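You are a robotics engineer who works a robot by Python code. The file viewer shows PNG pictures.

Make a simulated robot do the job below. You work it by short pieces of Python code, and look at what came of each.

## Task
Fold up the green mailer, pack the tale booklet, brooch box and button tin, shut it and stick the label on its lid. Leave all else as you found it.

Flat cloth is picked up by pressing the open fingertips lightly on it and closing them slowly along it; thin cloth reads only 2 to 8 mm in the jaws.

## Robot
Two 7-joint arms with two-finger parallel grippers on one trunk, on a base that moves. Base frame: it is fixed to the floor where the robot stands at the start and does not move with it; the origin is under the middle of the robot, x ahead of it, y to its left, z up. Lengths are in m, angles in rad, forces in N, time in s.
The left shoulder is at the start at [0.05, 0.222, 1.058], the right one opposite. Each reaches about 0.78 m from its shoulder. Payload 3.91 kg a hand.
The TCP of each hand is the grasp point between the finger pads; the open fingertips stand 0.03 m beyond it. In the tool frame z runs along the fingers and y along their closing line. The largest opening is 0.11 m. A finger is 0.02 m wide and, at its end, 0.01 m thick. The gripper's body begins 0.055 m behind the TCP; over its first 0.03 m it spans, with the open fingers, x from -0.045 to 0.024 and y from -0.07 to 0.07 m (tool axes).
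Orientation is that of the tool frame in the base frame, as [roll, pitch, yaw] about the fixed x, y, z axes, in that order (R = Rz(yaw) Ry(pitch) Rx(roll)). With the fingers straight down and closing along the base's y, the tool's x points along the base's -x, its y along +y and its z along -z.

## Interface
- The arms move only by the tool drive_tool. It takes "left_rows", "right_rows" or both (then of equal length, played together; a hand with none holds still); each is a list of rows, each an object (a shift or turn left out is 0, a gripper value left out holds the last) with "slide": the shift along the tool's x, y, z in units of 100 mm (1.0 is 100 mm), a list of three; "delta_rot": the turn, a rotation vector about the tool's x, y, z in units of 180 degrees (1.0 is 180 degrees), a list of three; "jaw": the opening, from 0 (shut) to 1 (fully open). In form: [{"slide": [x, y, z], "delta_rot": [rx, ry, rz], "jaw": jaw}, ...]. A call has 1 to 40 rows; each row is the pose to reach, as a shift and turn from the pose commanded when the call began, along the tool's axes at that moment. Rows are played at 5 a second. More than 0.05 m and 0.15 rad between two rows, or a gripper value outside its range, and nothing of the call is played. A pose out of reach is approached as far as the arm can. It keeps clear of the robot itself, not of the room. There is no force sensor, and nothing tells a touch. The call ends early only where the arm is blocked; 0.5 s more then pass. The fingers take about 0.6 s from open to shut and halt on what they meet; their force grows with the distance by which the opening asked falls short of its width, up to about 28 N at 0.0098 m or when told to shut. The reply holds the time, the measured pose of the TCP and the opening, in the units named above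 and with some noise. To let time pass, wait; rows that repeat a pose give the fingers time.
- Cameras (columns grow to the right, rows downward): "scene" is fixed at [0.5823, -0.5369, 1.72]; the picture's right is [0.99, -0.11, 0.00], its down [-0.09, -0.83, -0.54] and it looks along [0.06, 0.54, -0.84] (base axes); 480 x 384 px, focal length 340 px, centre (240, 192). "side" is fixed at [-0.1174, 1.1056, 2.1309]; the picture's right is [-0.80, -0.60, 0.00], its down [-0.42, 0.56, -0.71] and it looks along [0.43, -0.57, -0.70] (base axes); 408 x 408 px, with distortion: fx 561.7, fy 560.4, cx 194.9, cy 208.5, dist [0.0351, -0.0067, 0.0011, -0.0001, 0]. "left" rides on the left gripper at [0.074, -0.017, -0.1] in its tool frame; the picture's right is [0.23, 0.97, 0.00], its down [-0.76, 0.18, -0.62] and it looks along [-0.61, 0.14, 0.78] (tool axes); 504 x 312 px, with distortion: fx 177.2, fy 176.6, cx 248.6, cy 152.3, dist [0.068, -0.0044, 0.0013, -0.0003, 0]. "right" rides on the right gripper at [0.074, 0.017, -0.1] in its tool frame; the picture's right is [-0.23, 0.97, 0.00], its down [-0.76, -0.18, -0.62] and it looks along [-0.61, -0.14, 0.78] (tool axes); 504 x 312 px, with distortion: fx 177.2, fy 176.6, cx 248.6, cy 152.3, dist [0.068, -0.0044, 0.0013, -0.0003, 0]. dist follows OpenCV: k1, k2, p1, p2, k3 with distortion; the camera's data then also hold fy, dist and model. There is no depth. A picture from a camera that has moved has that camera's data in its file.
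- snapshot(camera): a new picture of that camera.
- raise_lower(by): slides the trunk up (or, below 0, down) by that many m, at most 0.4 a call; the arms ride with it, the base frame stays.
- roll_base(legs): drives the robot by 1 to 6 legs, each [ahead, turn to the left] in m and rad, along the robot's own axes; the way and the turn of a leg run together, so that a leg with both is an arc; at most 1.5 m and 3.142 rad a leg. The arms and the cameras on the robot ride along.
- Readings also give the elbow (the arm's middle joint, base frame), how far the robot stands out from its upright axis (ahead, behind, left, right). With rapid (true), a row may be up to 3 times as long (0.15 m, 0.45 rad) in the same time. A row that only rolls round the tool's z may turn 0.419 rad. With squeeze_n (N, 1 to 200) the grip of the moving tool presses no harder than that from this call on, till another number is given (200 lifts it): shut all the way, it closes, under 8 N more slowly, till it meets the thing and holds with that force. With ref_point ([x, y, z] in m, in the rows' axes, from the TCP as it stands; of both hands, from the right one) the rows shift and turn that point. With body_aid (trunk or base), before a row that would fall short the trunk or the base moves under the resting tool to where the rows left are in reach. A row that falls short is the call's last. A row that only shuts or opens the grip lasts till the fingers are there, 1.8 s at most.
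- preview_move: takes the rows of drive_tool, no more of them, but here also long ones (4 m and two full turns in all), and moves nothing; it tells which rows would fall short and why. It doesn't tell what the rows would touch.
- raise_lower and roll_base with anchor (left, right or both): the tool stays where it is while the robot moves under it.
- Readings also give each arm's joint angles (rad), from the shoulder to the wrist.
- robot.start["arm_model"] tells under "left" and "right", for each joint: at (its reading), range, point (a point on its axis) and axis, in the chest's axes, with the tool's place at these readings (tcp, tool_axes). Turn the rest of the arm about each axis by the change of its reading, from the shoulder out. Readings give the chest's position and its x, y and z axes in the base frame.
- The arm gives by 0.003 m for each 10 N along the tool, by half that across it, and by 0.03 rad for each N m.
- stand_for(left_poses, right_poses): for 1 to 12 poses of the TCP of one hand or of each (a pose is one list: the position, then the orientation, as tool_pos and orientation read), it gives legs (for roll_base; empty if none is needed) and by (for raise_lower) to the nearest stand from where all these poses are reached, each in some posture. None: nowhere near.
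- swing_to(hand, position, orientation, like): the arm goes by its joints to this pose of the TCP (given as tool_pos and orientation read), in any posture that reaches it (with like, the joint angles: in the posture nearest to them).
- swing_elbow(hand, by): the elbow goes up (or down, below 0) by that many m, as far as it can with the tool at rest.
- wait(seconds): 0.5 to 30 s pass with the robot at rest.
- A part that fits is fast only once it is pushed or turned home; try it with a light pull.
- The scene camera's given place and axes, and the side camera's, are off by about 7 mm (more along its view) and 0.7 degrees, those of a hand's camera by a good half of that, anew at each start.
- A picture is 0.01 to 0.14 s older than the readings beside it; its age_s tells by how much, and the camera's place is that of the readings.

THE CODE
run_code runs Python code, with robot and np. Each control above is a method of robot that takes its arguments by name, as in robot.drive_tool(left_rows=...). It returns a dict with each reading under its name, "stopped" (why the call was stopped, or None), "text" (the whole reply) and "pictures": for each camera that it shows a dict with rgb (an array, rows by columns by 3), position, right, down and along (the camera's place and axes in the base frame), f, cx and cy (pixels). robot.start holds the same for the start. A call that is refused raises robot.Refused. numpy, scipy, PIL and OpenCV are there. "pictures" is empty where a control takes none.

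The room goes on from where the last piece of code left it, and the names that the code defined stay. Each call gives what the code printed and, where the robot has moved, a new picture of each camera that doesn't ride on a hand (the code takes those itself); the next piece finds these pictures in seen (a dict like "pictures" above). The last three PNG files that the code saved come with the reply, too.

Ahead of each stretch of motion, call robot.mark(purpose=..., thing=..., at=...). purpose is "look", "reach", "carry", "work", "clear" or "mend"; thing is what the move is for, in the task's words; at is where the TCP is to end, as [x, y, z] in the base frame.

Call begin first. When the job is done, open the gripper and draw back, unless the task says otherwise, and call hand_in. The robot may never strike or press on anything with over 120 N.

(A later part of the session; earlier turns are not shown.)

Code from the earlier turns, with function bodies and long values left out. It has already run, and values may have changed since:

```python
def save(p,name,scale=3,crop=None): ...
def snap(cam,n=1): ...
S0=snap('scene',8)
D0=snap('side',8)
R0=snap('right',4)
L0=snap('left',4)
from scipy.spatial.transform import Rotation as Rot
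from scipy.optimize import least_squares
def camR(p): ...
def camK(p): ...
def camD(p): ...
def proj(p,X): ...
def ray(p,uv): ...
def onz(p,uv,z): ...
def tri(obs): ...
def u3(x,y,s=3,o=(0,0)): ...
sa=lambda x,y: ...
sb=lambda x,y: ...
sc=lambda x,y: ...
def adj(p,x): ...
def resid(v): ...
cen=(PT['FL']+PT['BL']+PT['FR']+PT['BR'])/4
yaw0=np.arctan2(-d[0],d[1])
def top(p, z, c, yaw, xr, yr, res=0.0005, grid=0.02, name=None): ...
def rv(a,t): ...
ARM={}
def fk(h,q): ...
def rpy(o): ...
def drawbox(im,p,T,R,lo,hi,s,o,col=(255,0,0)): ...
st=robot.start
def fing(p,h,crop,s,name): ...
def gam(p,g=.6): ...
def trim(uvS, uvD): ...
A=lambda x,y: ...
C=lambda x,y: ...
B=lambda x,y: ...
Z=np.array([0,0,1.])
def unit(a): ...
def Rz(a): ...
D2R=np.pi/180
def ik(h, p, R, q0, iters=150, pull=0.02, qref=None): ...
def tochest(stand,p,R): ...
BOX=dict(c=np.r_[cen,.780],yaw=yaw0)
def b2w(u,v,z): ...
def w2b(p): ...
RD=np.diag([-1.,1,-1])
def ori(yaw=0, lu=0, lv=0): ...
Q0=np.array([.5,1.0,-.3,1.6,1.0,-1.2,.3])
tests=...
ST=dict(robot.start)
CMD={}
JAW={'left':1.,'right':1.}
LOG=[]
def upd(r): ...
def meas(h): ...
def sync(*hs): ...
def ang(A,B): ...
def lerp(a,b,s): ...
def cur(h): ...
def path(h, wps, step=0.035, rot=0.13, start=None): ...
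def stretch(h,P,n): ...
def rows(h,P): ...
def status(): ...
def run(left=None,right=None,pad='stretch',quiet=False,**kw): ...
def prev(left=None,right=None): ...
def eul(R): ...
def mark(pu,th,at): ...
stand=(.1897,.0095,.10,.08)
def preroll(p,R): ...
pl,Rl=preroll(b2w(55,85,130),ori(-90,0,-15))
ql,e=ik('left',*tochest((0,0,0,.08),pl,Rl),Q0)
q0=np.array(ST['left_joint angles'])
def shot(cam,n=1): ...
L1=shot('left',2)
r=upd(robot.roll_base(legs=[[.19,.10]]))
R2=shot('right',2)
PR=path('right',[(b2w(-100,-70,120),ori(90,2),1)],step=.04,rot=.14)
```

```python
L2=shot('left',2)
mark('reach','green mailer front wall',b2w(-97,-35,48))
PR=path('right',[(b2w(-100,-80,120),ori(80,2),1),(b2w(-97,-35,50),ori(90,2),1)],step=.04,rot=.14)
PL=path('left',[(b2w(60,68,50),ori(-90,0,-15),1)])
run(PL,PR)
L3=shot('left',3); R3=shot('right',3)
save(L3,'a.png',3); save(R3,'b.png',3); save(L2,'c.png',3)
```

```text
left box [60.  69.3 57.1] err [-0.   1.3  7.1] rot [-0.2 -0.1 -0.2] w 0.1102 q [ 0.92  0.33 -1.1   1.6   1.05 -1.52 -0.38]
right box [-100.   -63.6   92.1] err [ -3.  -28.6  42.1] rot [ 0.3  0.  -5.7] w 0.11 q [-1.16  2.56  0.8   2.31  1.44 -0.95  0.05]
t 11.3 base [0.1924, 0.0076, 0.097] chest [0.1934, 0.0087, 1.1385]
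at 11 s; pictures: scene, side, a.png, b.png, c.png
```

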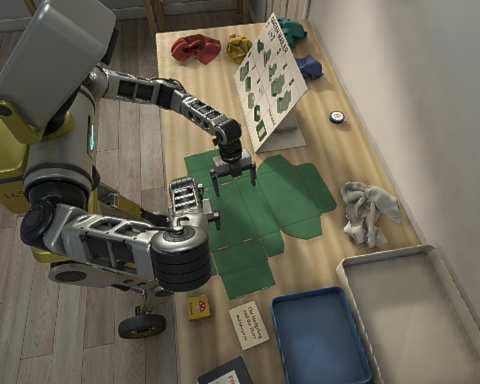

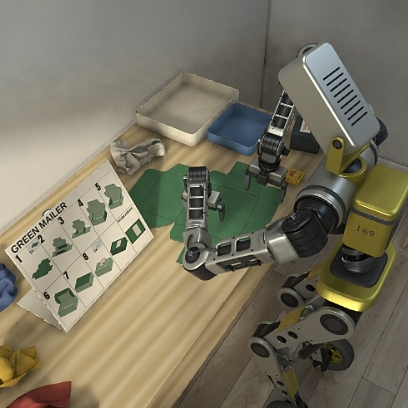

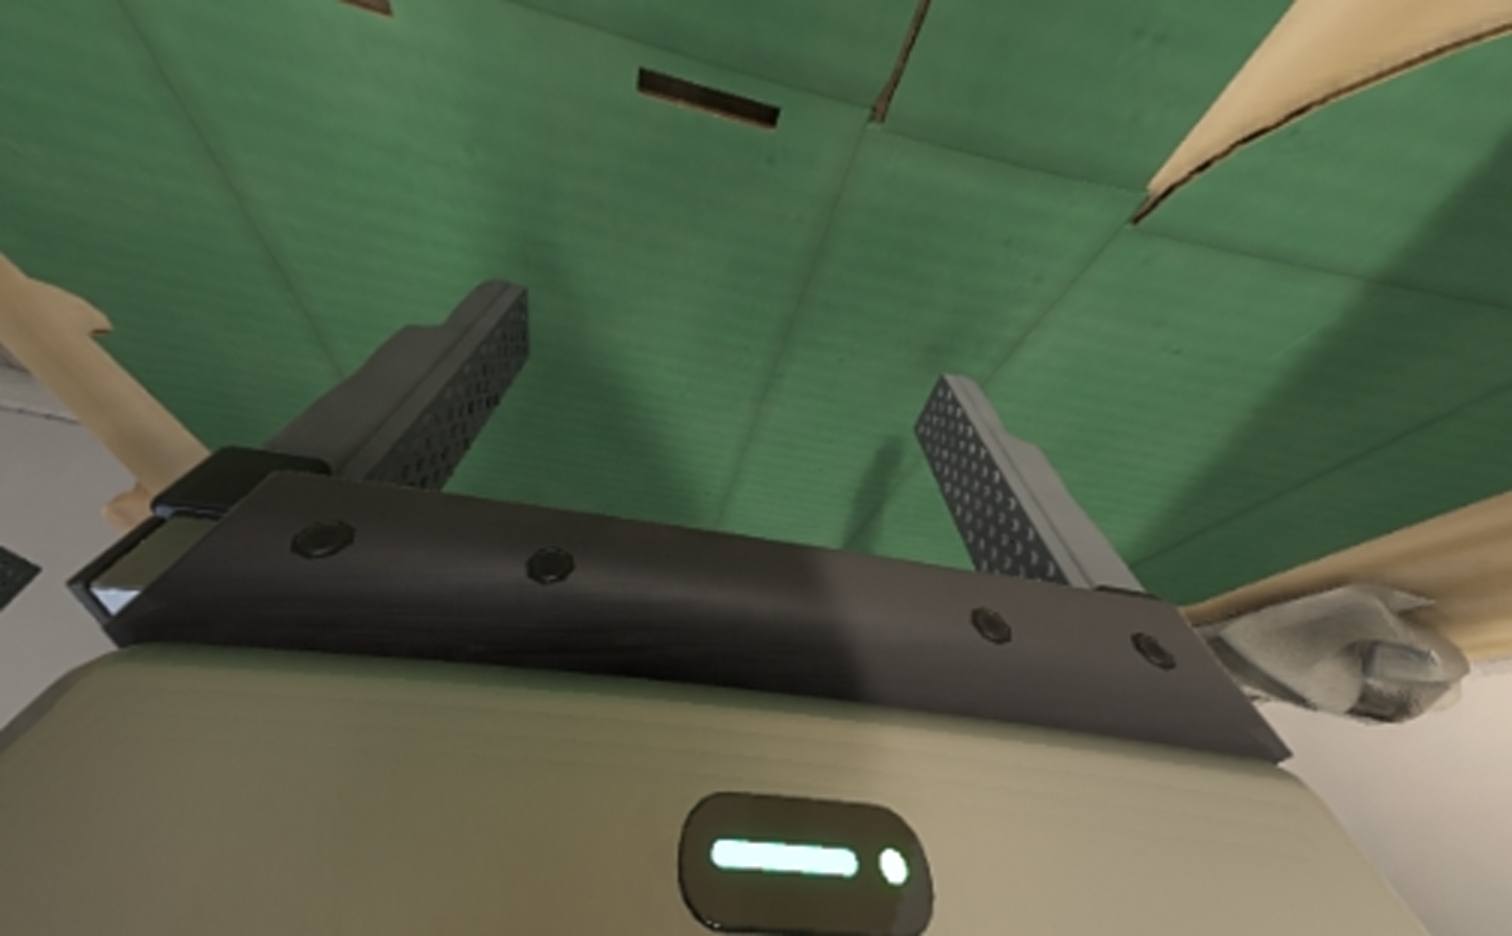

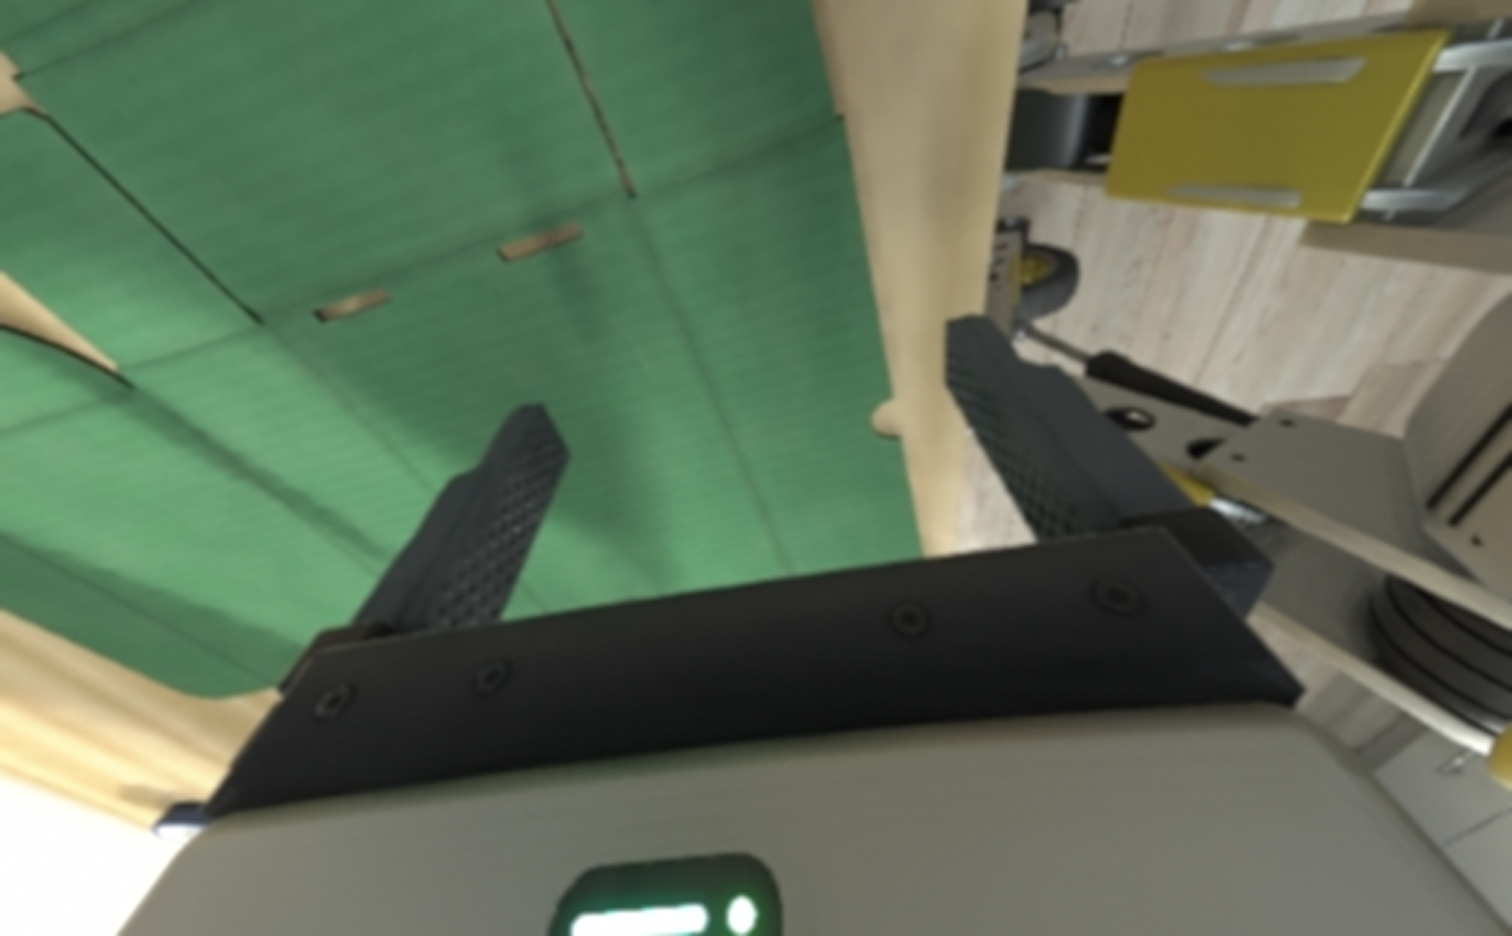

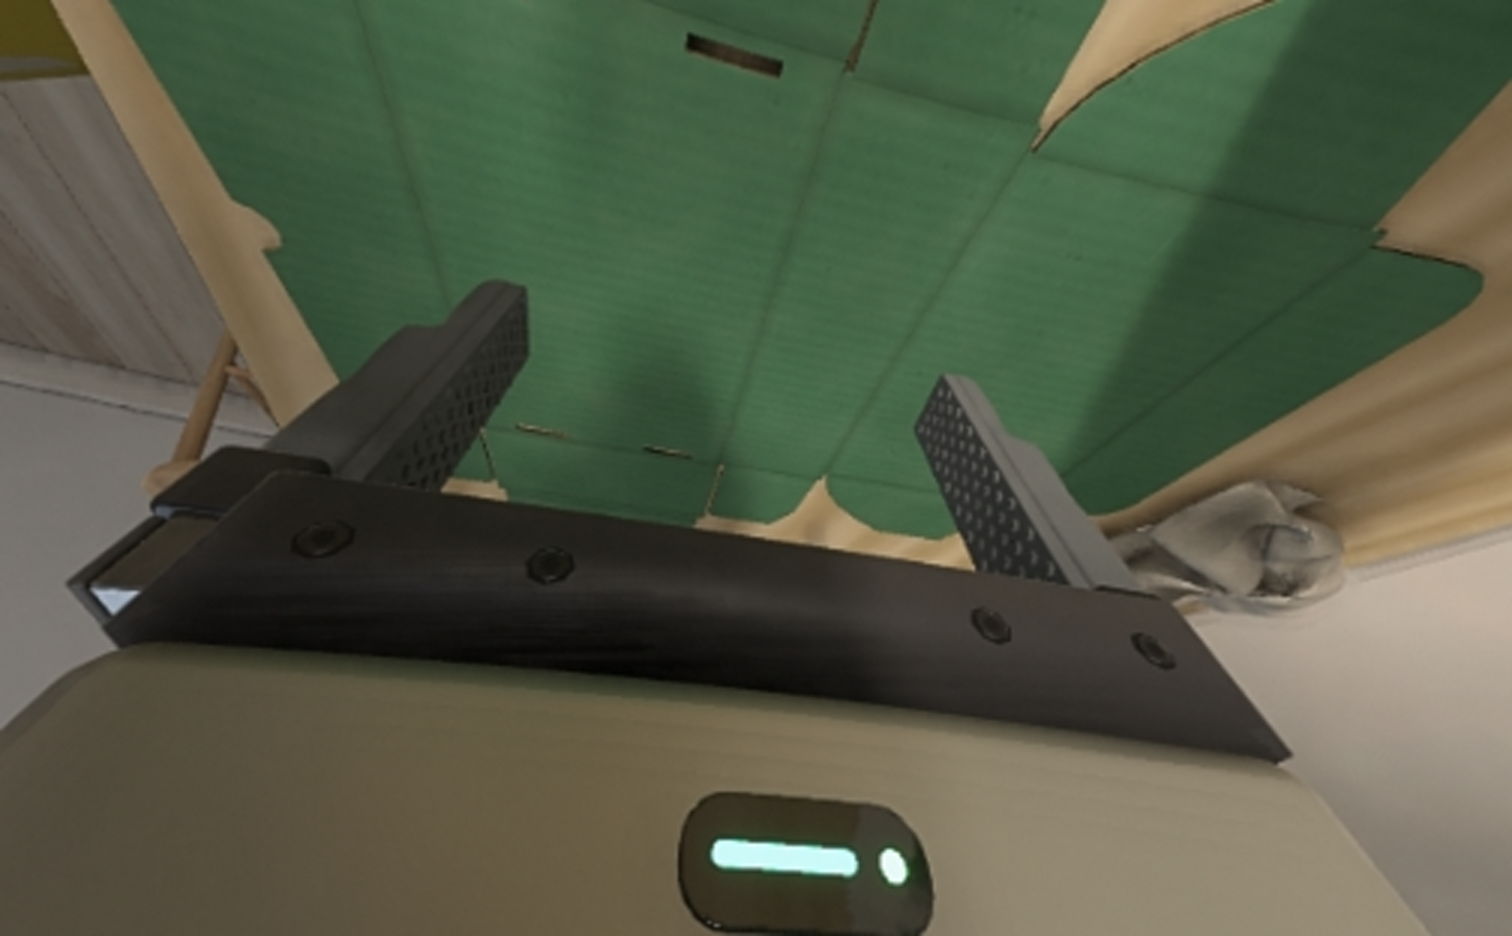

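```python
print(ST['text'])
sync()
mark('reach','green mailer front wall',meas('right')[0])
r=upd(robot.swing_elbow(hand='right',by=-.35)); print(r['text']); status()
```

```text
clock: 11.3
left_tool_pos: [0.6334, 0.0672, 0.8371]
left_orientation: [3.14, 0.265, 1.795]
left_grip_width: 0.1102
left_joint angles: [0.923, 0.333, -1.103, 1.599, 1.054, -1.525, -0.38]
left_elbow: [0.4476, 0.3384, 0.9726]
right_tool_pos: [0.5076, -0.0984, 0.8721]
right_orientation: [-3.107, 0.006, -1.442]
right_grip_width: 0.11
right_joint angles: [-1.157, 2.562, 0.803, 2.309, 1.44, -0.949, 0.049]
right_elbow: [0.5222, -0.3369, 1.2304]
right hand out of reach, approached as far as the arm can: row 12 (row 12: joint 1, 2 at its end (1 is at the shoulder); short by 0.009 m and 0.017 rad)
left joints allow a turn about the tool's z of: [2.618, -4.014]
right joints allow a turn about the tool's z of: [2.967, -2.967]
trunk travel left (down, up): [-0.381, 0.102]
robot x, y, heading: [0.1924, 0.0076, 0.097]
stands out: [0.517, 0.293, 0.371, 0.444]
chest position: [0.1934, 0.0087, 1.1385]
chest axes: [[0.9952, 0.0979, -0.0001], [-0.0979, 0.9952, 0.0001], [0.0002, -0.0001, 1.0]]
clock: 11.7
left_tool_pos: [0.6333, 0.0674, 0.8373]
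left_orientation: [3.138, 0.265, 1.795]
left_grip_width: 0.1102
left_joint angles: [0.923, 0.333, -1.101, 1.599, 1.054, -1.525, -0.38]
left_elbow: [0.4476, 0.3384, 0.9726]
right_tool_pos: [0.508, -0.0984, 0.8717]
right_orientation: [-3.105, 0.006, -1.444]
right_grip_width: 0.11
right_joint angles: [-1.159, 2.562, 0.803, 2.307, 1.438, -0.948, 0.047]
right_elbow: [0.5222, -0.3369, 1.2304]
right hand out of reach, approached as far as the arm can: row 1
trunk travel left (down, up): [-0.381, 0.102]
robot x, y, heading: [0.1924, 0.0076, 0.097]
stands out: [0.517, 0.293, 0.371, 0.444]
chest position: [0.1932, 0.0087, 1.1385]
chest axes: [[0.9952, 0.0979, 0.0], [-0.0979, 0.9952, 0.0], [0.0, 0.0, 1.0]]
left box [59.9 69.6 57.3] err [-0.1  0.2  0.2] rot [-0.  -0.1  0. ] w 0.1102 q [ 0.92  0.33 -1.1   1.6   1.05 -1.52 -0.38]
right box [-99.6 -63.6  91.7] err [ 0.4 -0.1 -0.4] rot [-0.  -0.1 -0.1] w 0.11 q [-1.16  2.56  0.8   2.31  1.44 -0.95  0.05]
t 11.7 base [0.1924, 0.0076, 0.097] chest [0.1932, 0.0087, 1.1385]
at 12 s; pictures: scene, side
```

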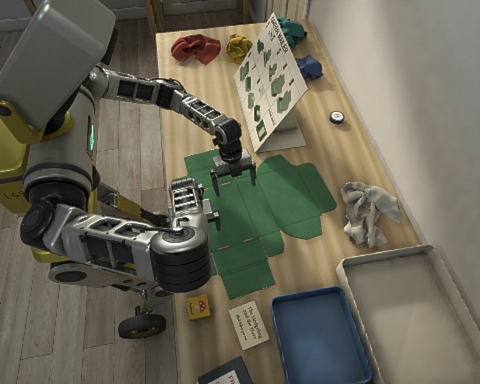

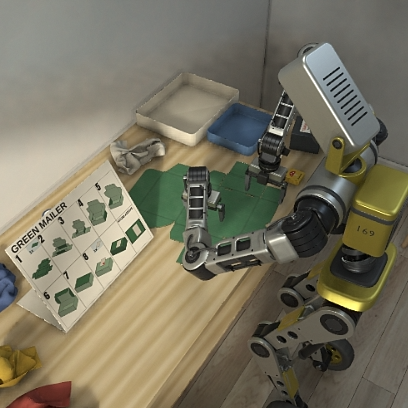

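```python
def standnow():
    c=ST['chest position']; a=ST['chest axes'][0]; return (c[0],c[1],np.arctan2(a[1],a[0]),c[2]-1.058)
def fkw(h,q,st=None):
    st=st or standnow(); t,R,P,A=fk(h,q); Rb=Rz(st[2]); o=np.array([st[0],st[1],1.058+st[3]]); return Rb@t+o,Rb@R,P@Rb.T+o
q0=np.array(ST['right_joint angles'])
for tgt,qs in [((-100,-60,92),Q0),((-100,-60,92),np.array([1.1,.8,-1.5,2,1.3,-1.7,-.2]))]:
    q1,e=ik('right',*tochest(standnow(),b2w(*tgt),ori(90,2)),qs); print(q1,e)
    for s in np.linspace(0,1,9):
        t,R,P=fkw('right',q0+(q1-q0)*s); print(np.round(w2b(t)),R[:,2],P[3])
```

```text
[ 0.9217  0.7522 -1.2073  2.3166  1.1205 -1.7873 -0.278 ] 9.548483354495328e-05
[-97. -64.  90.] [ 0.0337  0.01   -0.9994] [ 0.5193 -0.3342  1.2286]
[ -74. -182.  118.] [ 0.1492 -0.1611 -0.9756] [ 0.462  -0.3966  1.2582]
[ -92. -266.  136.] [ 0.1531 -0.2507 -0.9559] [ 0.3983 -0.4481  1.2538]
[-123. -304.  129.] [ 0.1018 -0.2411 -0.9651] [ 0.3449 -0.4839  1.217 ]
[-143. -296.  104.] [ 0.0423 -0.1528 -0.9873] [ 0.3157 -0.5008  1.1577]
[-143. -253.   78.] [-0.0062 -0.0354 -0.9994] [ 0.3183 -0.4972  1.0913]
[-128. -188.   67.] [-0.0385  0.0532 -0.9978] [ 0.3517 -0.4736  1.0352]
[-111. -119.   73.] [-0.0375  0.0709 -0.9968] [ 0.407  -0.4325  1.0038]
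[-100.  -60.   92.] [ 0.0339  0.008  -0.9994] [ 0.4701 -0.3779  1.0052]
[ 1.2066  0.7965 -1.5068  2.3166  1.2164 -1.5903 -0.1937] 5.1485032701101856e-05
[-97. -64.  90.] [ 0.0337  0.01   -0.9994] [ 0.5193 -0.3342  1.2286]
[ -74. -187.  120.] [ 0.1508 -0.1598 -0.9756] [ 0.4583 -0.3962  1.2646]
[ -93. -270.  139.] [ 0.156  -0.2315 -0.9602] [ 0.3909 -0.4478  1.2624]
[-123. -303.  130.] [ 0.1123 -0.1918 -0.975 ] [ 0.3369 -0.4839  1.2246]
[-138. -287.  103.] [ 0.0635 -0.0718 -0.9954] [ 0.3119 -0.501   1.1643]
[-133. -234.   80.] [ 0.0181  0.0652 -0.9977] [ 0.3229 -0.4977  1.1006]
[-118. -165.   72.] [-0.0238  0.1492 -0.9885] [ 0.3661 -0.4749  1.0536]
[-106. -101.   80.] [-0.0361  0.1326 -0.9905] [ 0.4284 -0.4359  1.0383]
[-100.  -60.   92.] [ 0.0339  0.0079 -0.9994] [ 0.4915 -0.385   1.0606]
at 12 s; pictures: none, as the robot has not moved
```

```python
tp,tR=b2w(-100,-125,125),ori(90,2)
q1,e=ik('right',*tochest(standnow(),tp,tR),Q0); print(q1,e)
PTS=[w2b(fkw('right',q0+(q1-q0)*s)[0]) for s in np.linspace(0,1,9)]; print(np.round(PTS))
if min(p[2] for p in PTS)>75:
    mark('mend','right arm posture',tp)
    r=upd(robot.swing_to(hand='right',position=[float(x) for x in tp],orientation=eul(tR),like=[float(x) for x in q1])); print(r['text']); sync('right'); status()
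    R4=shot('right',3); save(R4,'a.png',3)
```

```text
[ 0.8966  0.9832 -1.016   2.3663  1.2648 -1.7835 -0.458 ] 9.725255647839324e-05
[[ -97.  -64.   90.]
 [ -74. -172.  121.]
 [ -86. -252.  147.]
 [-112. -295.  152.]
 [-134. -301.  139.]
 [-139. -276.  121.]
 [-130. -230.  109.]
 [-114. -176.  111.]
 [-100. -125.  125.]]
clock: 16.2
left_tool_pos: [0.6333, 0.0676, 0.8369]
left_orientation: [3.138, 0.265, 1.795]
left_grip_width: 0.1102
left_joint angles: [0.925, 0.333, -1.101, 1.602, 1.056, -1.529, -0.379]
left_elbow: [0.4442, 0.3421, 0.9723]
right_tool_pos: [0.5223, -0.158, 0.9061]
right_orientation: [-3.102, 0.001, -1.341]
right_grip_width: 0.11
right_joint angles: [0.876, 0.977, -0.988, 2.363, 1.258, -1.796, -0.468]
right_elbow: [0.4315, -0.4307, 1.0312]
trunk travel left (down, up): [-0.381, 0.102]
robot x, y, heading: [0.1924, 0.0076, 0.097]
stands out: [0.517, 0.293, 0.372, 0.527]
chest position: [0.1926, 0.0081, 1.1378]
chest axes: [[0.9952, 0.0979, 0.0], [-0.0979, 0.9952, 0.0], [0.0, 0.0, 1.0]]
left box [60.  69.8 56.9] err [-0.   0.4 -0.2] rot [-0.  -0.1  0. ] w 0.1102 q [ 0.92  0.33 -1.1   1.6   1.06 -1.53 -0.38]
right box [ -99.1 -124.9  126.1] err [0. 0. 0.] rot [0. 0. 0.] w 0.11 q [ 0.88  0.98 -0.99  2.36  1.26 -1.8  -0.47]
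t 16.2 base [0.1924, 0.0076, 0.097] chest [0.1926, 0.0081, 1.1378]
at 16 s; pictures: scene, side, a.png
```

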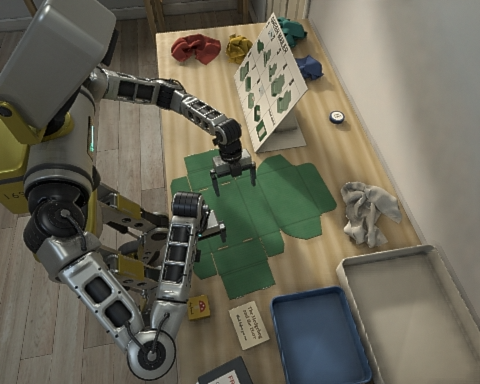

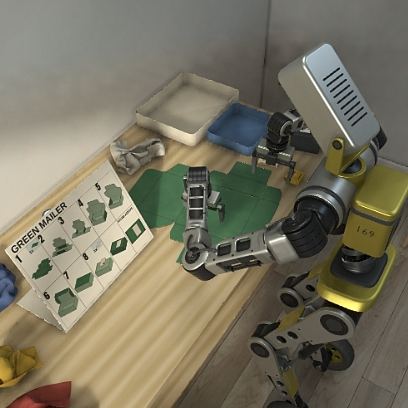

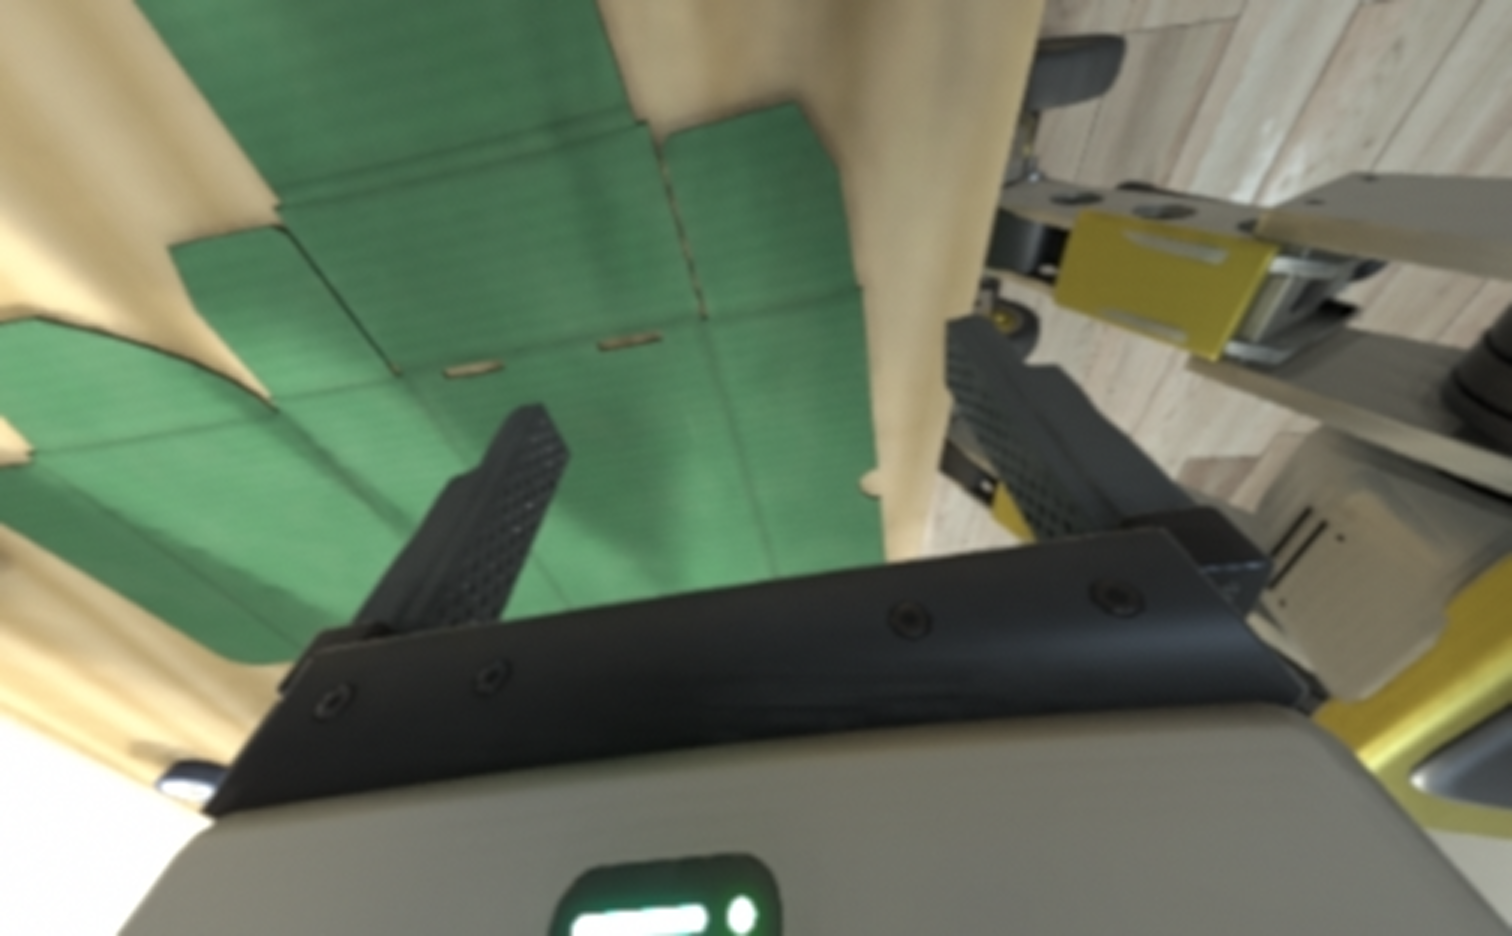

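```python
# nominal mounts from the first readings
def mount(p):
    T,R=p['tool']; return R.T@(p['position']-T), camR(p)@R
L0['tool']=(np.array(st['left_tool_pos']),rpy(st['left_orientation'])); R0['tool']=(np.array(st['right_tool_pos']),rpy(st['right_orientation']))
for p in(L0,L1,L2,L3,R0,R2,R3,R4): m=mount(p); print(m[0],m[1][2])
MN={'left':(np.mean([mount(p)[0] for p in(L0,L1,L2,L3)],0),mount(L0)[1]),'right':(np.mean([mount(p)[0] for p in(R0,R2,R3,R4)],0),mount(R0)[1])}
def adjh(p,x):
    R=p['tool'][1]; return adj(p,np.r_[R@x[:3],R@x[3:6]])
feat={'slot':(39,108),'root':(75,113),'tip':(67,262),'strip':(74,187),'ear':(126,182),'wallc':(144,112),'wroot':(145,105),'troot':(288,101),'w1':(260,166),'w2':(208,166),'notch':(134,0)}
FK_=list(feat)
F=lambda n,su,sv:(n,su,sv)
VIEWS=[('S',S0,[(F('tip',-1,1),sa(192,143)),(F('tip',1,1),sa(484,65)),(F('tip',-1,-1),sa(560,1280)),(F('tip',1,-1),sa(925,1155)),(F('root',-1,1),sa(257,415)),(F('root',1,1),sa(607,320)),(F('root',-1,-1),sa(410,900)),(F('root',1,-1),sa(794,778)),(F('slot',-1,1),sa(348,398)),(F('slot',1,1),sa(526,348)),(F('slot',1,-1),sa(702,799)),(F('slot',-1,-1),sa(505,863)),(F('ear',-1,-1),sa(332,1117)),(F('ear',1,1),sa(668,165)),(F('w1',1,-1),sa(1296,752)),(F('w2',1,-1),sa(1175,798)),(F('w1',1,1),sa(962,114)),(F('notch',-1,1),sa(187,692))]),
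('D',D0,[(F('tip',-1,1),sb(873,1135)),(F('tip',1,1),sb(505,1005)),(F('tip',1,-1),sb(1050,102)),(F('root',-1,1),sb(1047,837)),(F('root',1,1),sb(664,711)),(F('root',1,-1),sb(900,325)),(F('slot',-1,1),sb(958,797)),(F('slot',1,1),sb(760,735)),(F('slot',1,-1),sb(978,357)),(F('ear',-1,1),sb(1122,1022)),(F('ear',1,1),sb(452,795)),(F('w1',1,-1),sb(527,118)),(F('w2',1,-1),sb(637,150))]),
('left',L0,[(F('tip',-1,1),sc(1485,310)),(F('tip',-1,-1),sc(48,298)),(F('root',-1,1),sc(1095,297)),(F('root',1,1),sc(1080,615)),(F('root',-1,-1),sc(478,290)),(F('slot',-1,1),sc(1077,386)),(F('slot',1,1),sc(1070,549)),(F('ear',-1,-1),sc(187,120)),(F('ear',-1,1),sc(1305,135)),(F('ear',1,1),sc(1203,690)),(F('notch',-1,1),sc(762,110)),(F('wallc',-1,1),sc(1103,76)),(F('wallc',-1,-1),sc(388,62))]),
('right',R0,[(F('notch',-1,1),u3(1380,398))]),
('left',L1,[(F('slot',-1,1),u3(1092,76)),(F('slot',1,1),u3(1340,104)),(F('notch',-1,1),u3(749,316)),(F('root',-1,1),u3(988,42)),(F('root',1,1),u3(1478,98)),(F('slot',-1,-1),u3(872,467)),(F('root',-1,-1),u3(813,467))]),
('left',L2,[(F('slot',1,1),u3(734,56)),(F('root',1,1),u3(850,70)),(F('wroot',1,1),u3(1033,151)),(F('troot',1,1),u3(1375,246)),(F('notch',-1,1),u3(281,240)),(F('slot',-1,-1),u3(540,432)),(F('slot',1,-1),u3(667,452)),(F('root',1,-1),u3(721,466))]),
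('left',L3,[(F('slot',1,1),u3(708,98)),(F('root',1,1),u3(876,122)),(F('wroot',1,1),u3(1133,224)),(F('notch',-1,1),u3(110,322))]),
('right',R2,[(F('slot',-1,-1),u3(1052,238)),(F('root',-1,-1),u3(1044,177)),(F('tip',-1,-1),u3(787,288)),(F('tip',1,-1),u3(838,447)),(F('ear',-1,-1),u3(902,128)),(F('root',1,1),u3(1480,286)),(F('wallc',-1,-1),u3(1047,19))]),
('right',R3,[(F('slot',-1,-1),u3(540,243)),(F('slot',1,-1),u3(352,305)),(F('root',-1,-1),u3(633,196)),(F('root',1,-1),u3(262,323)),(F('wroot',1,-1),u3(135,388)),(F('wallc',-1,-1),u3(843,117)),(F('notch',-1,1),u3(871,419))]),
('right',R4,[(F('slot',-1,-1),u3(630,342)),(F('slot',1,-1),u3(473,370)),(F('root',-1,-1),u3(705,319)),(F('root',1,-1),u3(401,375)),(F('wroot',1,-1),u3(277,409)),(F('wallc',-1,-1),u3(863,286)),(F('notch',-1,1),u3(860,484)),(F('ear',-1,-1),u3(797,102)),(F('ear',1,-1),u3(170,247)),(F('strip',-1,-1),u3(648,122)),(F('strip',1,-1),u3(276,208)),(F('troot',1,-1),u3(35,455))])]
fa=lambda x,y:u3(x,y,4,(30,80)); fb=lambda x,y:u3(x,y,4,(100,90))
FING={'left':[((1,-1),fa(580,62)),((-1,-1),fa(585,157)),((1,1),fa(1139,179)),((-1,1),fa(1100,252))],'right':[((1,-1),fb(322,178)),((-1,-1),fb(357,240)),((1,1),fb(864,68)),((-1,1),fb(863,153))]}
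CI={'S':0,'D':1,'left':2,'right':3}
def mcam(h,p):
    q=dict(p); q['position']=MN[h][0]; q['right'],q['down'],q['along']=MN[h][1]; q['tool']=(np.zeros(3),np.eye(3)); return q
nv=len(VIEWS)
def resid2(v,show=False):
    r=[]; X=v[:24].reshape(4,6); cx,cy,cz,yw,fw=v[24:29]; fp=v[29:29+2*len(FK_)].reshape(-1,2); E=v[29+2*len(FK_):].reshape(nv,6)
    for i in range(4):
        s=1 if i<2 else .55; r+=list(X[i,:3]/(.005*s))+list(X[i,3:]/(.008*s))
    r+=[fp[-1,1]*1e4,(fw-.01)/.001]
    for j,(c,p,ob) in enumerate(VIEWS):
        q=adj(p,X[CI[c]]) if c in'SD' else adjh(p,X[CI[c]]); q=adj(q,E[j]); r+=list(E[j,:3]/.0004)+list(E[j,3:]/.001)
        W=np.array([[cx,cy,cz]+Rz(yw)@np.r_[fp[FK_.index(n)]*[su,sv],0] for (n,su,sv),_ in ob])
        d=proj(q,W)-np.array([uv for _,uv in ob]); r+=list(d.ravel()/.5)
        if show: print(c,np.round(np.abs(d).max(1),1))
    for h,p in(('left',L0),('right',R0)):
        q=adjh(mcam(h,p),X[CI[h]]); d=proj(q,[(a*fw,b*.055,.03) for (a,b),_ in FING[h]])-np.array([uv for _,uv in FING[h]]); r+=list(d.ravel()/.7)
        if show: print(h,np.round(d.ravel(),1))
    return np.array(r)
v0=np.r_[np.zeros(24),cen,.781,yaw0,.01,np.array([feat[k] for k in FK_]).ravel()/1000,np.zeros(6*nv)]
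sol=least_squares(resid2,v0,loss='soft_l1',x_scale='jac'); v2=sol.x; resid2(v2,True)
cov=np.linalg.inv(sol.jac.T@sol.jac); sd=np.sqrt(np.diag(cov))
print(v2[:24].reshape(4,6)); print(v2[24:29],sd[24:29],v2[27]/D2R)
for k,f in zip(FK_,v2[29:29+2*len(FK_)].reshape(-1,2)): print(k,np.round(f*1000,1))
```

```text
[ 0.073  -0.0183 -0.0988] [-0.6071  0.1399  0.7822]
[ 0.0735 -0.0171 -0.0996] [-0.6059  0.1414  0.7829]
[ 0.0749 -0.017  -0.0996] [-0.607   0.145   0.7813]
[ 0.0739 -0.0159 -0.1001] [-0.6074  0.142   0.7816]
[ 0.0732  0.0188 -0.098 ] [-0.6076 -0.1422  0.7815]
[ 0.0722  0.018  -0.099 ] [-0.6064 -0.1443  0.7819]
[ 0.0728  0.0162 -0.0994] [-0.6058 -0.1404  0.7831]
[ 0.0727  0.0165 -0.0987] [-0.6073 -0.1445  0.7812]
S [0.3 0.1 0.1 0.4 0.1 0.4 0.4 0.4 0.2 0.1 0.1 0.1 0.3 0.2 0.3 0.3 0.2 0.4]
D [0.3 0.3 0.2 0.4 0.4 0.4 0.1 0.2 0.2 0.4 0.1 0.3 0.5]
left [0.3 0.7 0.5 0.5 0.  0.6 0.5 0.4 0.1 0.4 0.4 0.3 0.2]
right [0.4]
left [0.4 0.3 0.7 0.6 0.2 0.5 0.9]
left [0.1 0.8 0.3 0.3 2.3 0.7 0.2 0.2]
left [0.4 0.3 0.1 2.4]
right [1.1 0.3 0.2 0.5 0.2 0.7 0.3]
right [0.4 0.5 0.3 0.3 0.7 0.5 1.4]
right [0.6 0.7 0.9 0.6 0.4 0.1 0.3 0.4 0.1 0.  0.1 1.4]
left [ 0.3  0.5  0.  -0.2 -0.2  0.2 -0.2  0.4]
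right [ 0.5 -0.2  1.4  1.6 -0.6  0.  -0.7  0.1]
[[ 0.0017 -0.0005  0.0018 -0.005  -0.0022  0.0045]
 [ 0.0028  0.0001 -0.0011  0.009   0.0021 -0.0027]
 [-0.0045  0.0025  0.001  -0.0081  0.0003  0.005 ]
 [ 0.0039  0.0007  0.0012 -0.0046  0.0004 -0.0079]]
[ 0.5931 -0.0104  0.7803  0.2251  0.0095] [0.0004 0.0004 0.0006 0.0017 0.0003] 12.896141215278556
slot [ 39.  108.8]
root [ 75.7 113.2]
tip [ 67.7 261.2]
strip [ 75.  186.3]
ear [126.6 181. ]
wallc [144.1 112.6]
wroot [146.9 105.2]
troot [289.5 100.6]
w1 [260. 165.]
w2 [209.4 166.2]
notch [133.5  -0.1]
at 16 s; pictures: none, as the robot has not moved
```

```python
XC=v2[:24].reshape(4,6).copy()
BOX['c']=np.array([v2[24],v2[25],.779]); BOX['yaw']=v2[27]
def shot(cam,n=1):
    p=snap(cam,n)
    if cam in('left','right'): p['tool']=meas(cam); return adjh(p,XC[CI[cam]])
    return adj(p,XC[0 if cam=='scene' else 1])
def run(left=None,right=None,pad='stretch',quiet=False,**kw):
    PP={h:P for h,P in(('left',left),('right',right)) if P}; n=max(len(P) for P in PP.values())
    for h in PP: PP[h]=stretch(h,PP[h],n) if pad=='stretch' else PP[h]+[PP[h][-1]]*(n-len(PP[h]))
    k=int(np.ceil(n/40)); m=int(np.ceil(n/k)); ok=True
    for i in range(0,n,m):
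        r=upd(robot.drive_tool(**{h+'_rows':rows(h,P[i:i+m]) for h,P in PP.items()},**kw))
        for h,P in PP.items(): e=P[i:i+m][-1]; CMD[h]=(e[0],e[1]); JAW[h]=e[2]
        if r.get('stopped') or 'out of reach' in r['text'] or 'short' in r['text']: print(r['text']); ok=False; break
    if not quiet or not ok: status()
    return ok
def safe(left=None,right=None,**kw):
    import io,contextlib
    b=io.StringIO()
    with contextlib.redirect_stdout(b): t=prev(left,right)
    if 'every row is in reach' not in t: print(t); raise RuntimeError('preview')
    if not run(left,right,**kw): raise RuntimeError('short')
PL=path('left',[(b2w(60,68,38),ori(-90,0,-15),1,.01),(b2w(60,68,29),None,None,.004)])
PR=path('right',[(b2w(-96,-42,50),ori(90,2),1,.03),(b2w(-96,-38,36),None,None,.01),(b2w(-96,-38,31.3),None,None,.003)])
mark('reach','green mailer front wall',b2w(-96,-38,31.3))
safe(PL,PR)
R5=shot('right',2); L5=shot('left',1); save(R5,'a.png',3); save(L5,'b.png',2)
```

```text
left box [60.7 67.3 36.2] err [ 0.7 -0.7  7.2] rot [-0.3  0.   0. ] w 0.1102 q [ 0.9   0.33 -1.12  1.55  1.03 -1.48 -0.42]
right box [-97.3 -37.7  31.8] err [-1.3  0.3  0.5] rot [-0.   0.6  0.1] w 0.11 q [ 0.78  0.65 -1.26  2.17  0.92 -1.73 -0.33]
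t 17.8 base [0.1923, 0.0076, 0.097] chest [0.1912, 0.0102, 1.1378]
at 18 s; pictures: scene, side, a.png, b.png
```

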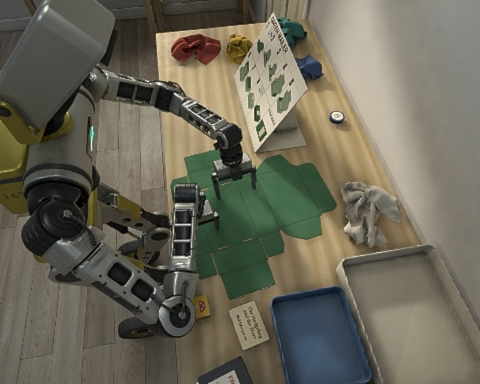

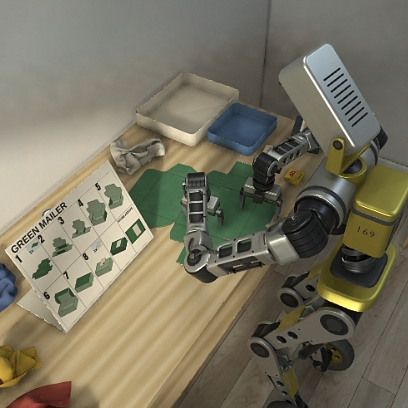

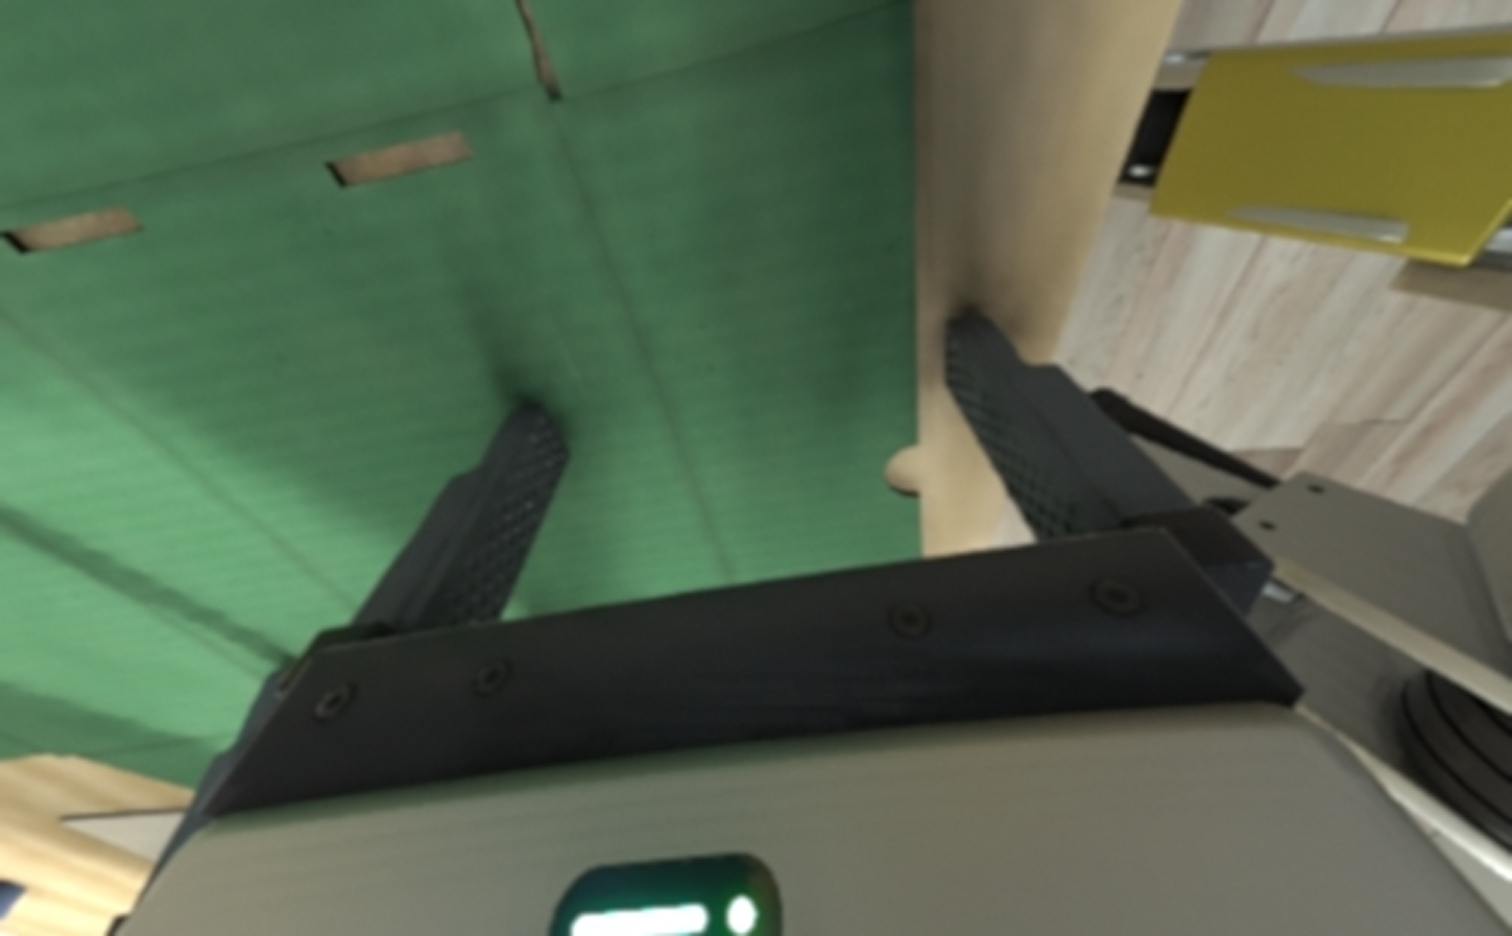

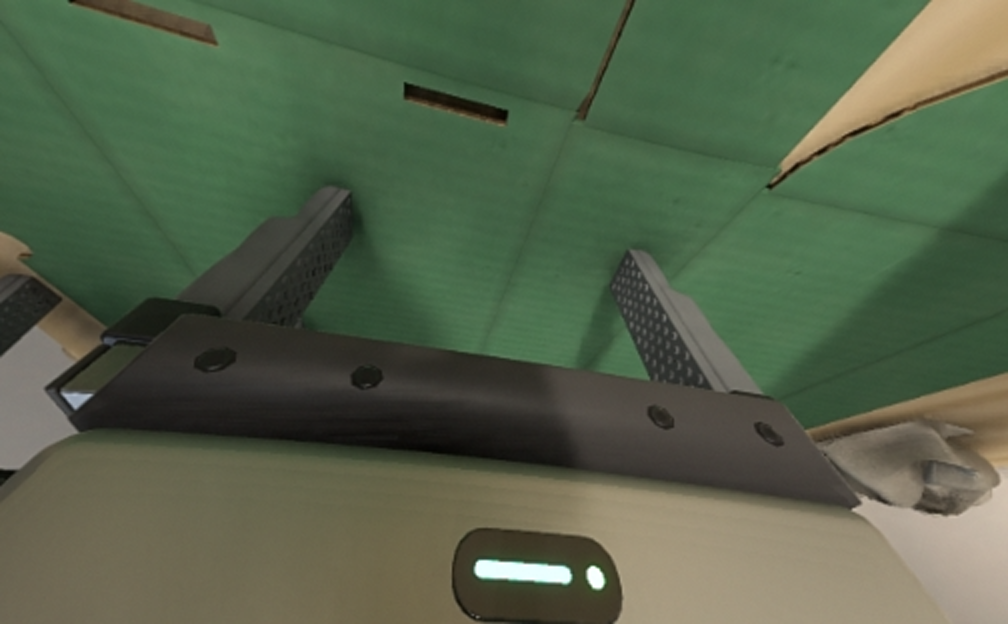

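```python
def tip(P,R,jaw,off): # TCP pose with the tool point off (mm) at the box point P
    return (b2w(*P)-R@np.array(off)/1000,R,jaw)
def fw(th,r,phi,v=-38):
    t=th*D2R; return tip((-73.5-r*np.cos(t)-1.5*np.sin(t),v,1.5+r*np.sin(t)-1.5*np.cos(t)),ori(90,phi),1,(0,55,30))
a=fw(0,65,2); a=(a[0]+[0,0,-.0003],a[1],1)
W=[a+(.004,),a+(.004,)]
PR=path('right',[a+(.003,)])+[a]+[fw(*x) for x in[(1.5,65,3),(4,65,5),(8,65,9),(13,65,14),(19,64.5,20),(26,63,26),(33,60,30),(40,56,32)]]
mark('work','green mailer front wall',PR[-1][0])
safe(None,PR)
R6=shot('right',1); save(R6,'a.png',3); save(shot('side',2),'b.png',6,(130,140,310,290))
```

```text
left box [62.  67.9 36.3] err [ 2.  -0.1  7.3] rot [-0.1 -0.   0.4] w 0.1095 q [ 0.9   0.33 -1.12  1.55  1.03 -1.48 -0.41]
right box [-86.2 -38.   88.6] err [ 0.4  0.  -2.3] rot [-0.1  0.4 -0. ] w 0.11 q [ 0.78  0.72 -1.37  2.5   0.38 -1.74 -0.18]
t 20.9 base [0.1924, 0.0076, 0.097] chest [0.1915, 0.009, 1.139]
at 21 s; pictures: scene, side, a.png, b.png
```

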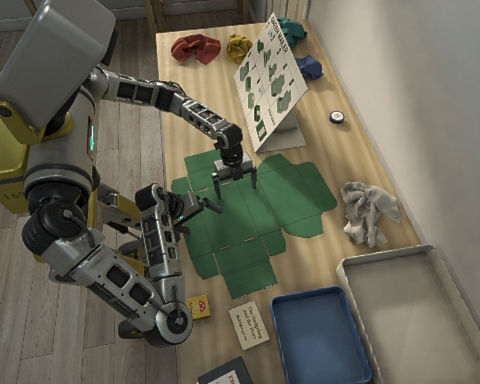

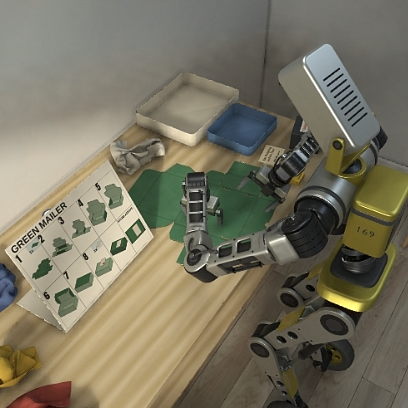

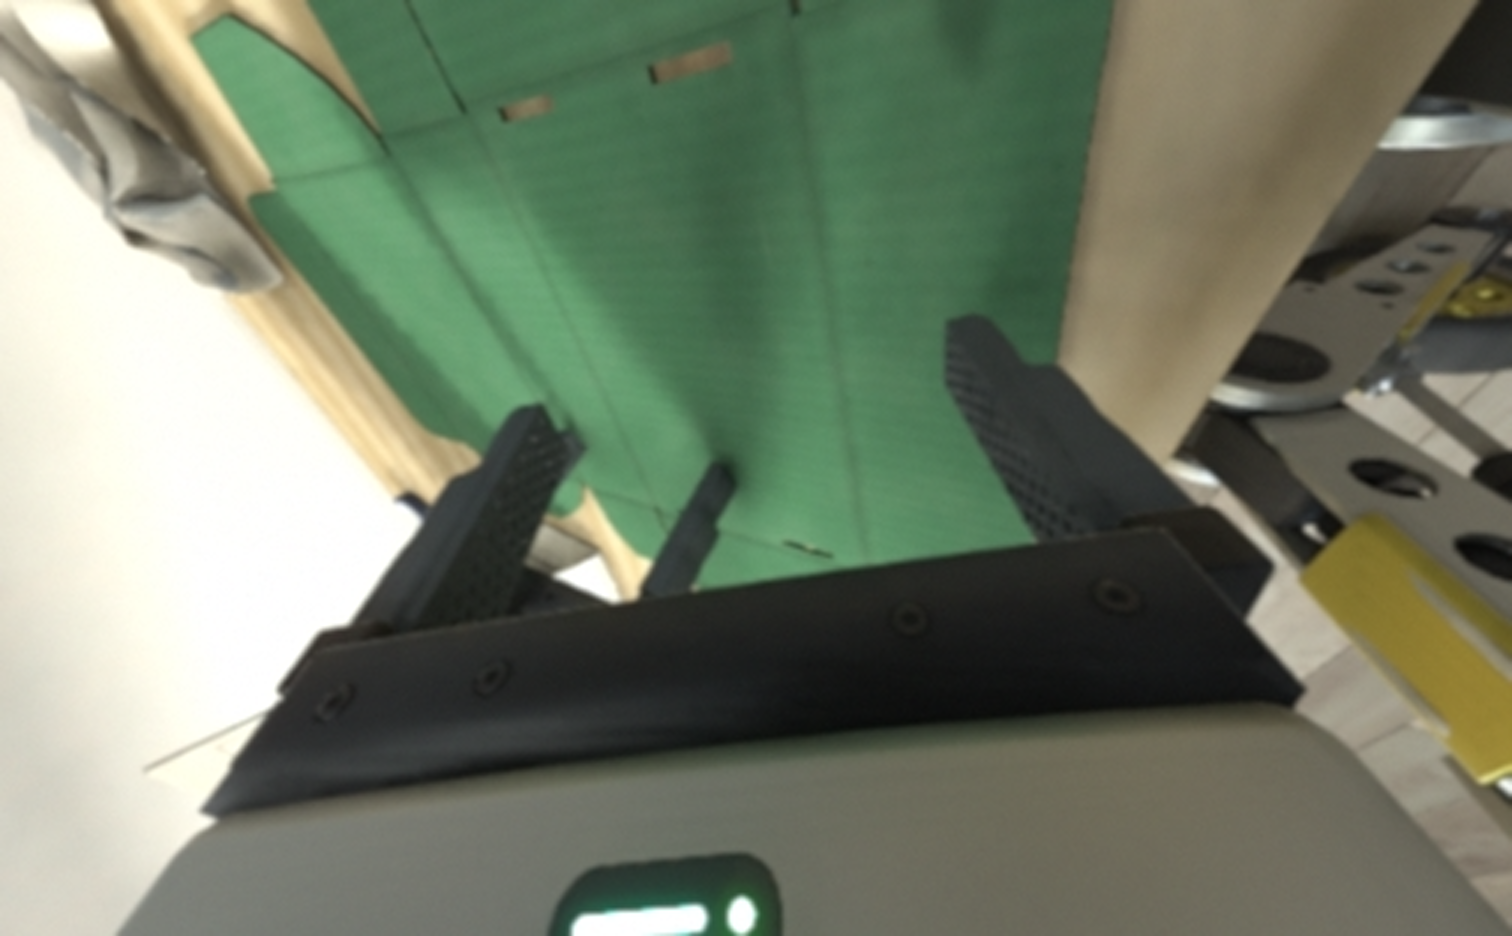

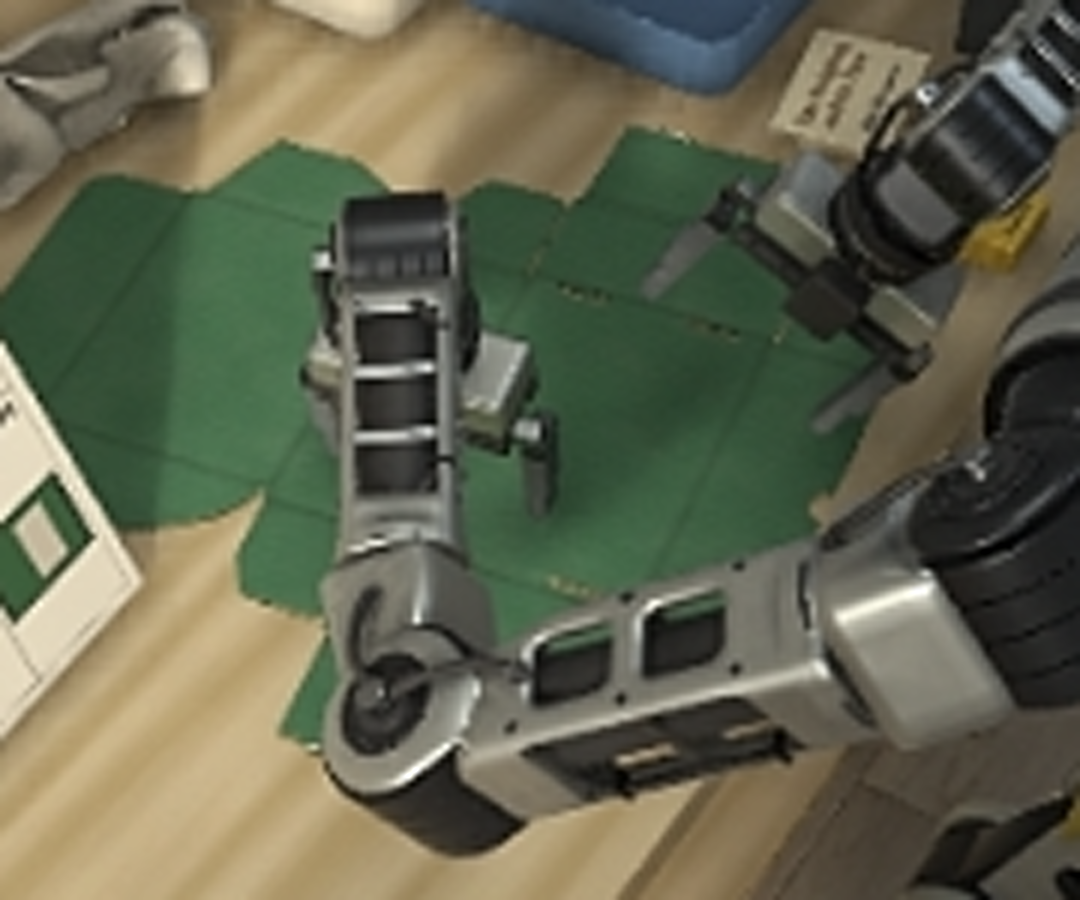

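```python
def ob(p,pts,z=2.5,s=3,o=(0,0)): return np.round(w2b(onz(p,[u3(x,y,s,o) for x,y in pts],BOX['c'][2]+z/1000)),1)
print('R5',ob(R5,[(400,159),(73,230),(556,99),(917,100),(918,300),(920,440),(923,550),(885,470)]))
print('R6',ob(R6,[(691,63),(526,108),(465,112),(797,14),(1114,5),(1090,160),(1058,355)]))
L6=shot('left',2)
top(L6,.7815,BOX['c'],BOX['yaw'],(-.17,.2),(-.05,.16),res=.00025,grid=.01,name='a.png')
top(R6,.7815,BOX['c'],BOX['yaw'],(-.2,.1),(-.14,.14),res=.00025,grid=.01,name='b.png');
print(ST['text'])
```

```text
R5 [[ -40.1 -109.3    2.5]
 [  36.6 -109.4    2.5]
 [ -76.2 -112.6    2.5]
 [-144.7  -97.3    2.5]
 [-144.5  -56.8    2.5]
 [-144.2  -13.3    2.5]
 [-144.    35.7    2.5]
 [-133.6   -3.7    2.5]]
R6 [[ -34.  -109.8    2.5]
 [  44.9 -108.7    2.5]
 [  81.2 -111.6    2.5]
 [ -70.1 -113.6    2.5]
 [-139.1 -100.     2.5]
 [-140.   -72.7    2.5]
 [-140.4  -21.3    2.5]]
clock: 20.9
left_tool_pos: [0.6383, 0.0696, 0.8153]
left_orientation: [3.141, 0.263, 1.803]
left_grip_width: 0.1095
left_joint angles: [0.899, 0.33, -1.115, 1.552, 1.031, -1.484, -0.41]
left_elbow: [0.4407, 0.3366, 0.9666]
right_tool_pos: [0.5175, -0.0667, 0.8676]
right_orientation: [-2.59, -0.001, -1.346]
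right_grip_width: 0.11
right_joint angles: [0.785, 0.719, -1.368, 2.498, 0.382, -1.744, -0.176]
right_elbow: [0.4495, -0.373, 0.9713]
right joints allow a turn about the tool's z of: [3.316, -3.84]
trunk travel left (down, up): [-0.381, 0.102]
robot x, y, heading: [0.1924, 0.0076, 0.097]
stands out: [0.52, 0.293, 0.371, 0.467]
chest position: [0.1915, 0.009, 1.139]
chest axes: [[0.9952, 0.098, 0.0007], [-0.098, 0.9952, -0.0001], [-0.0007, 0.0, 1.0]]
at 21 s; pictures: a.png, b.png
```

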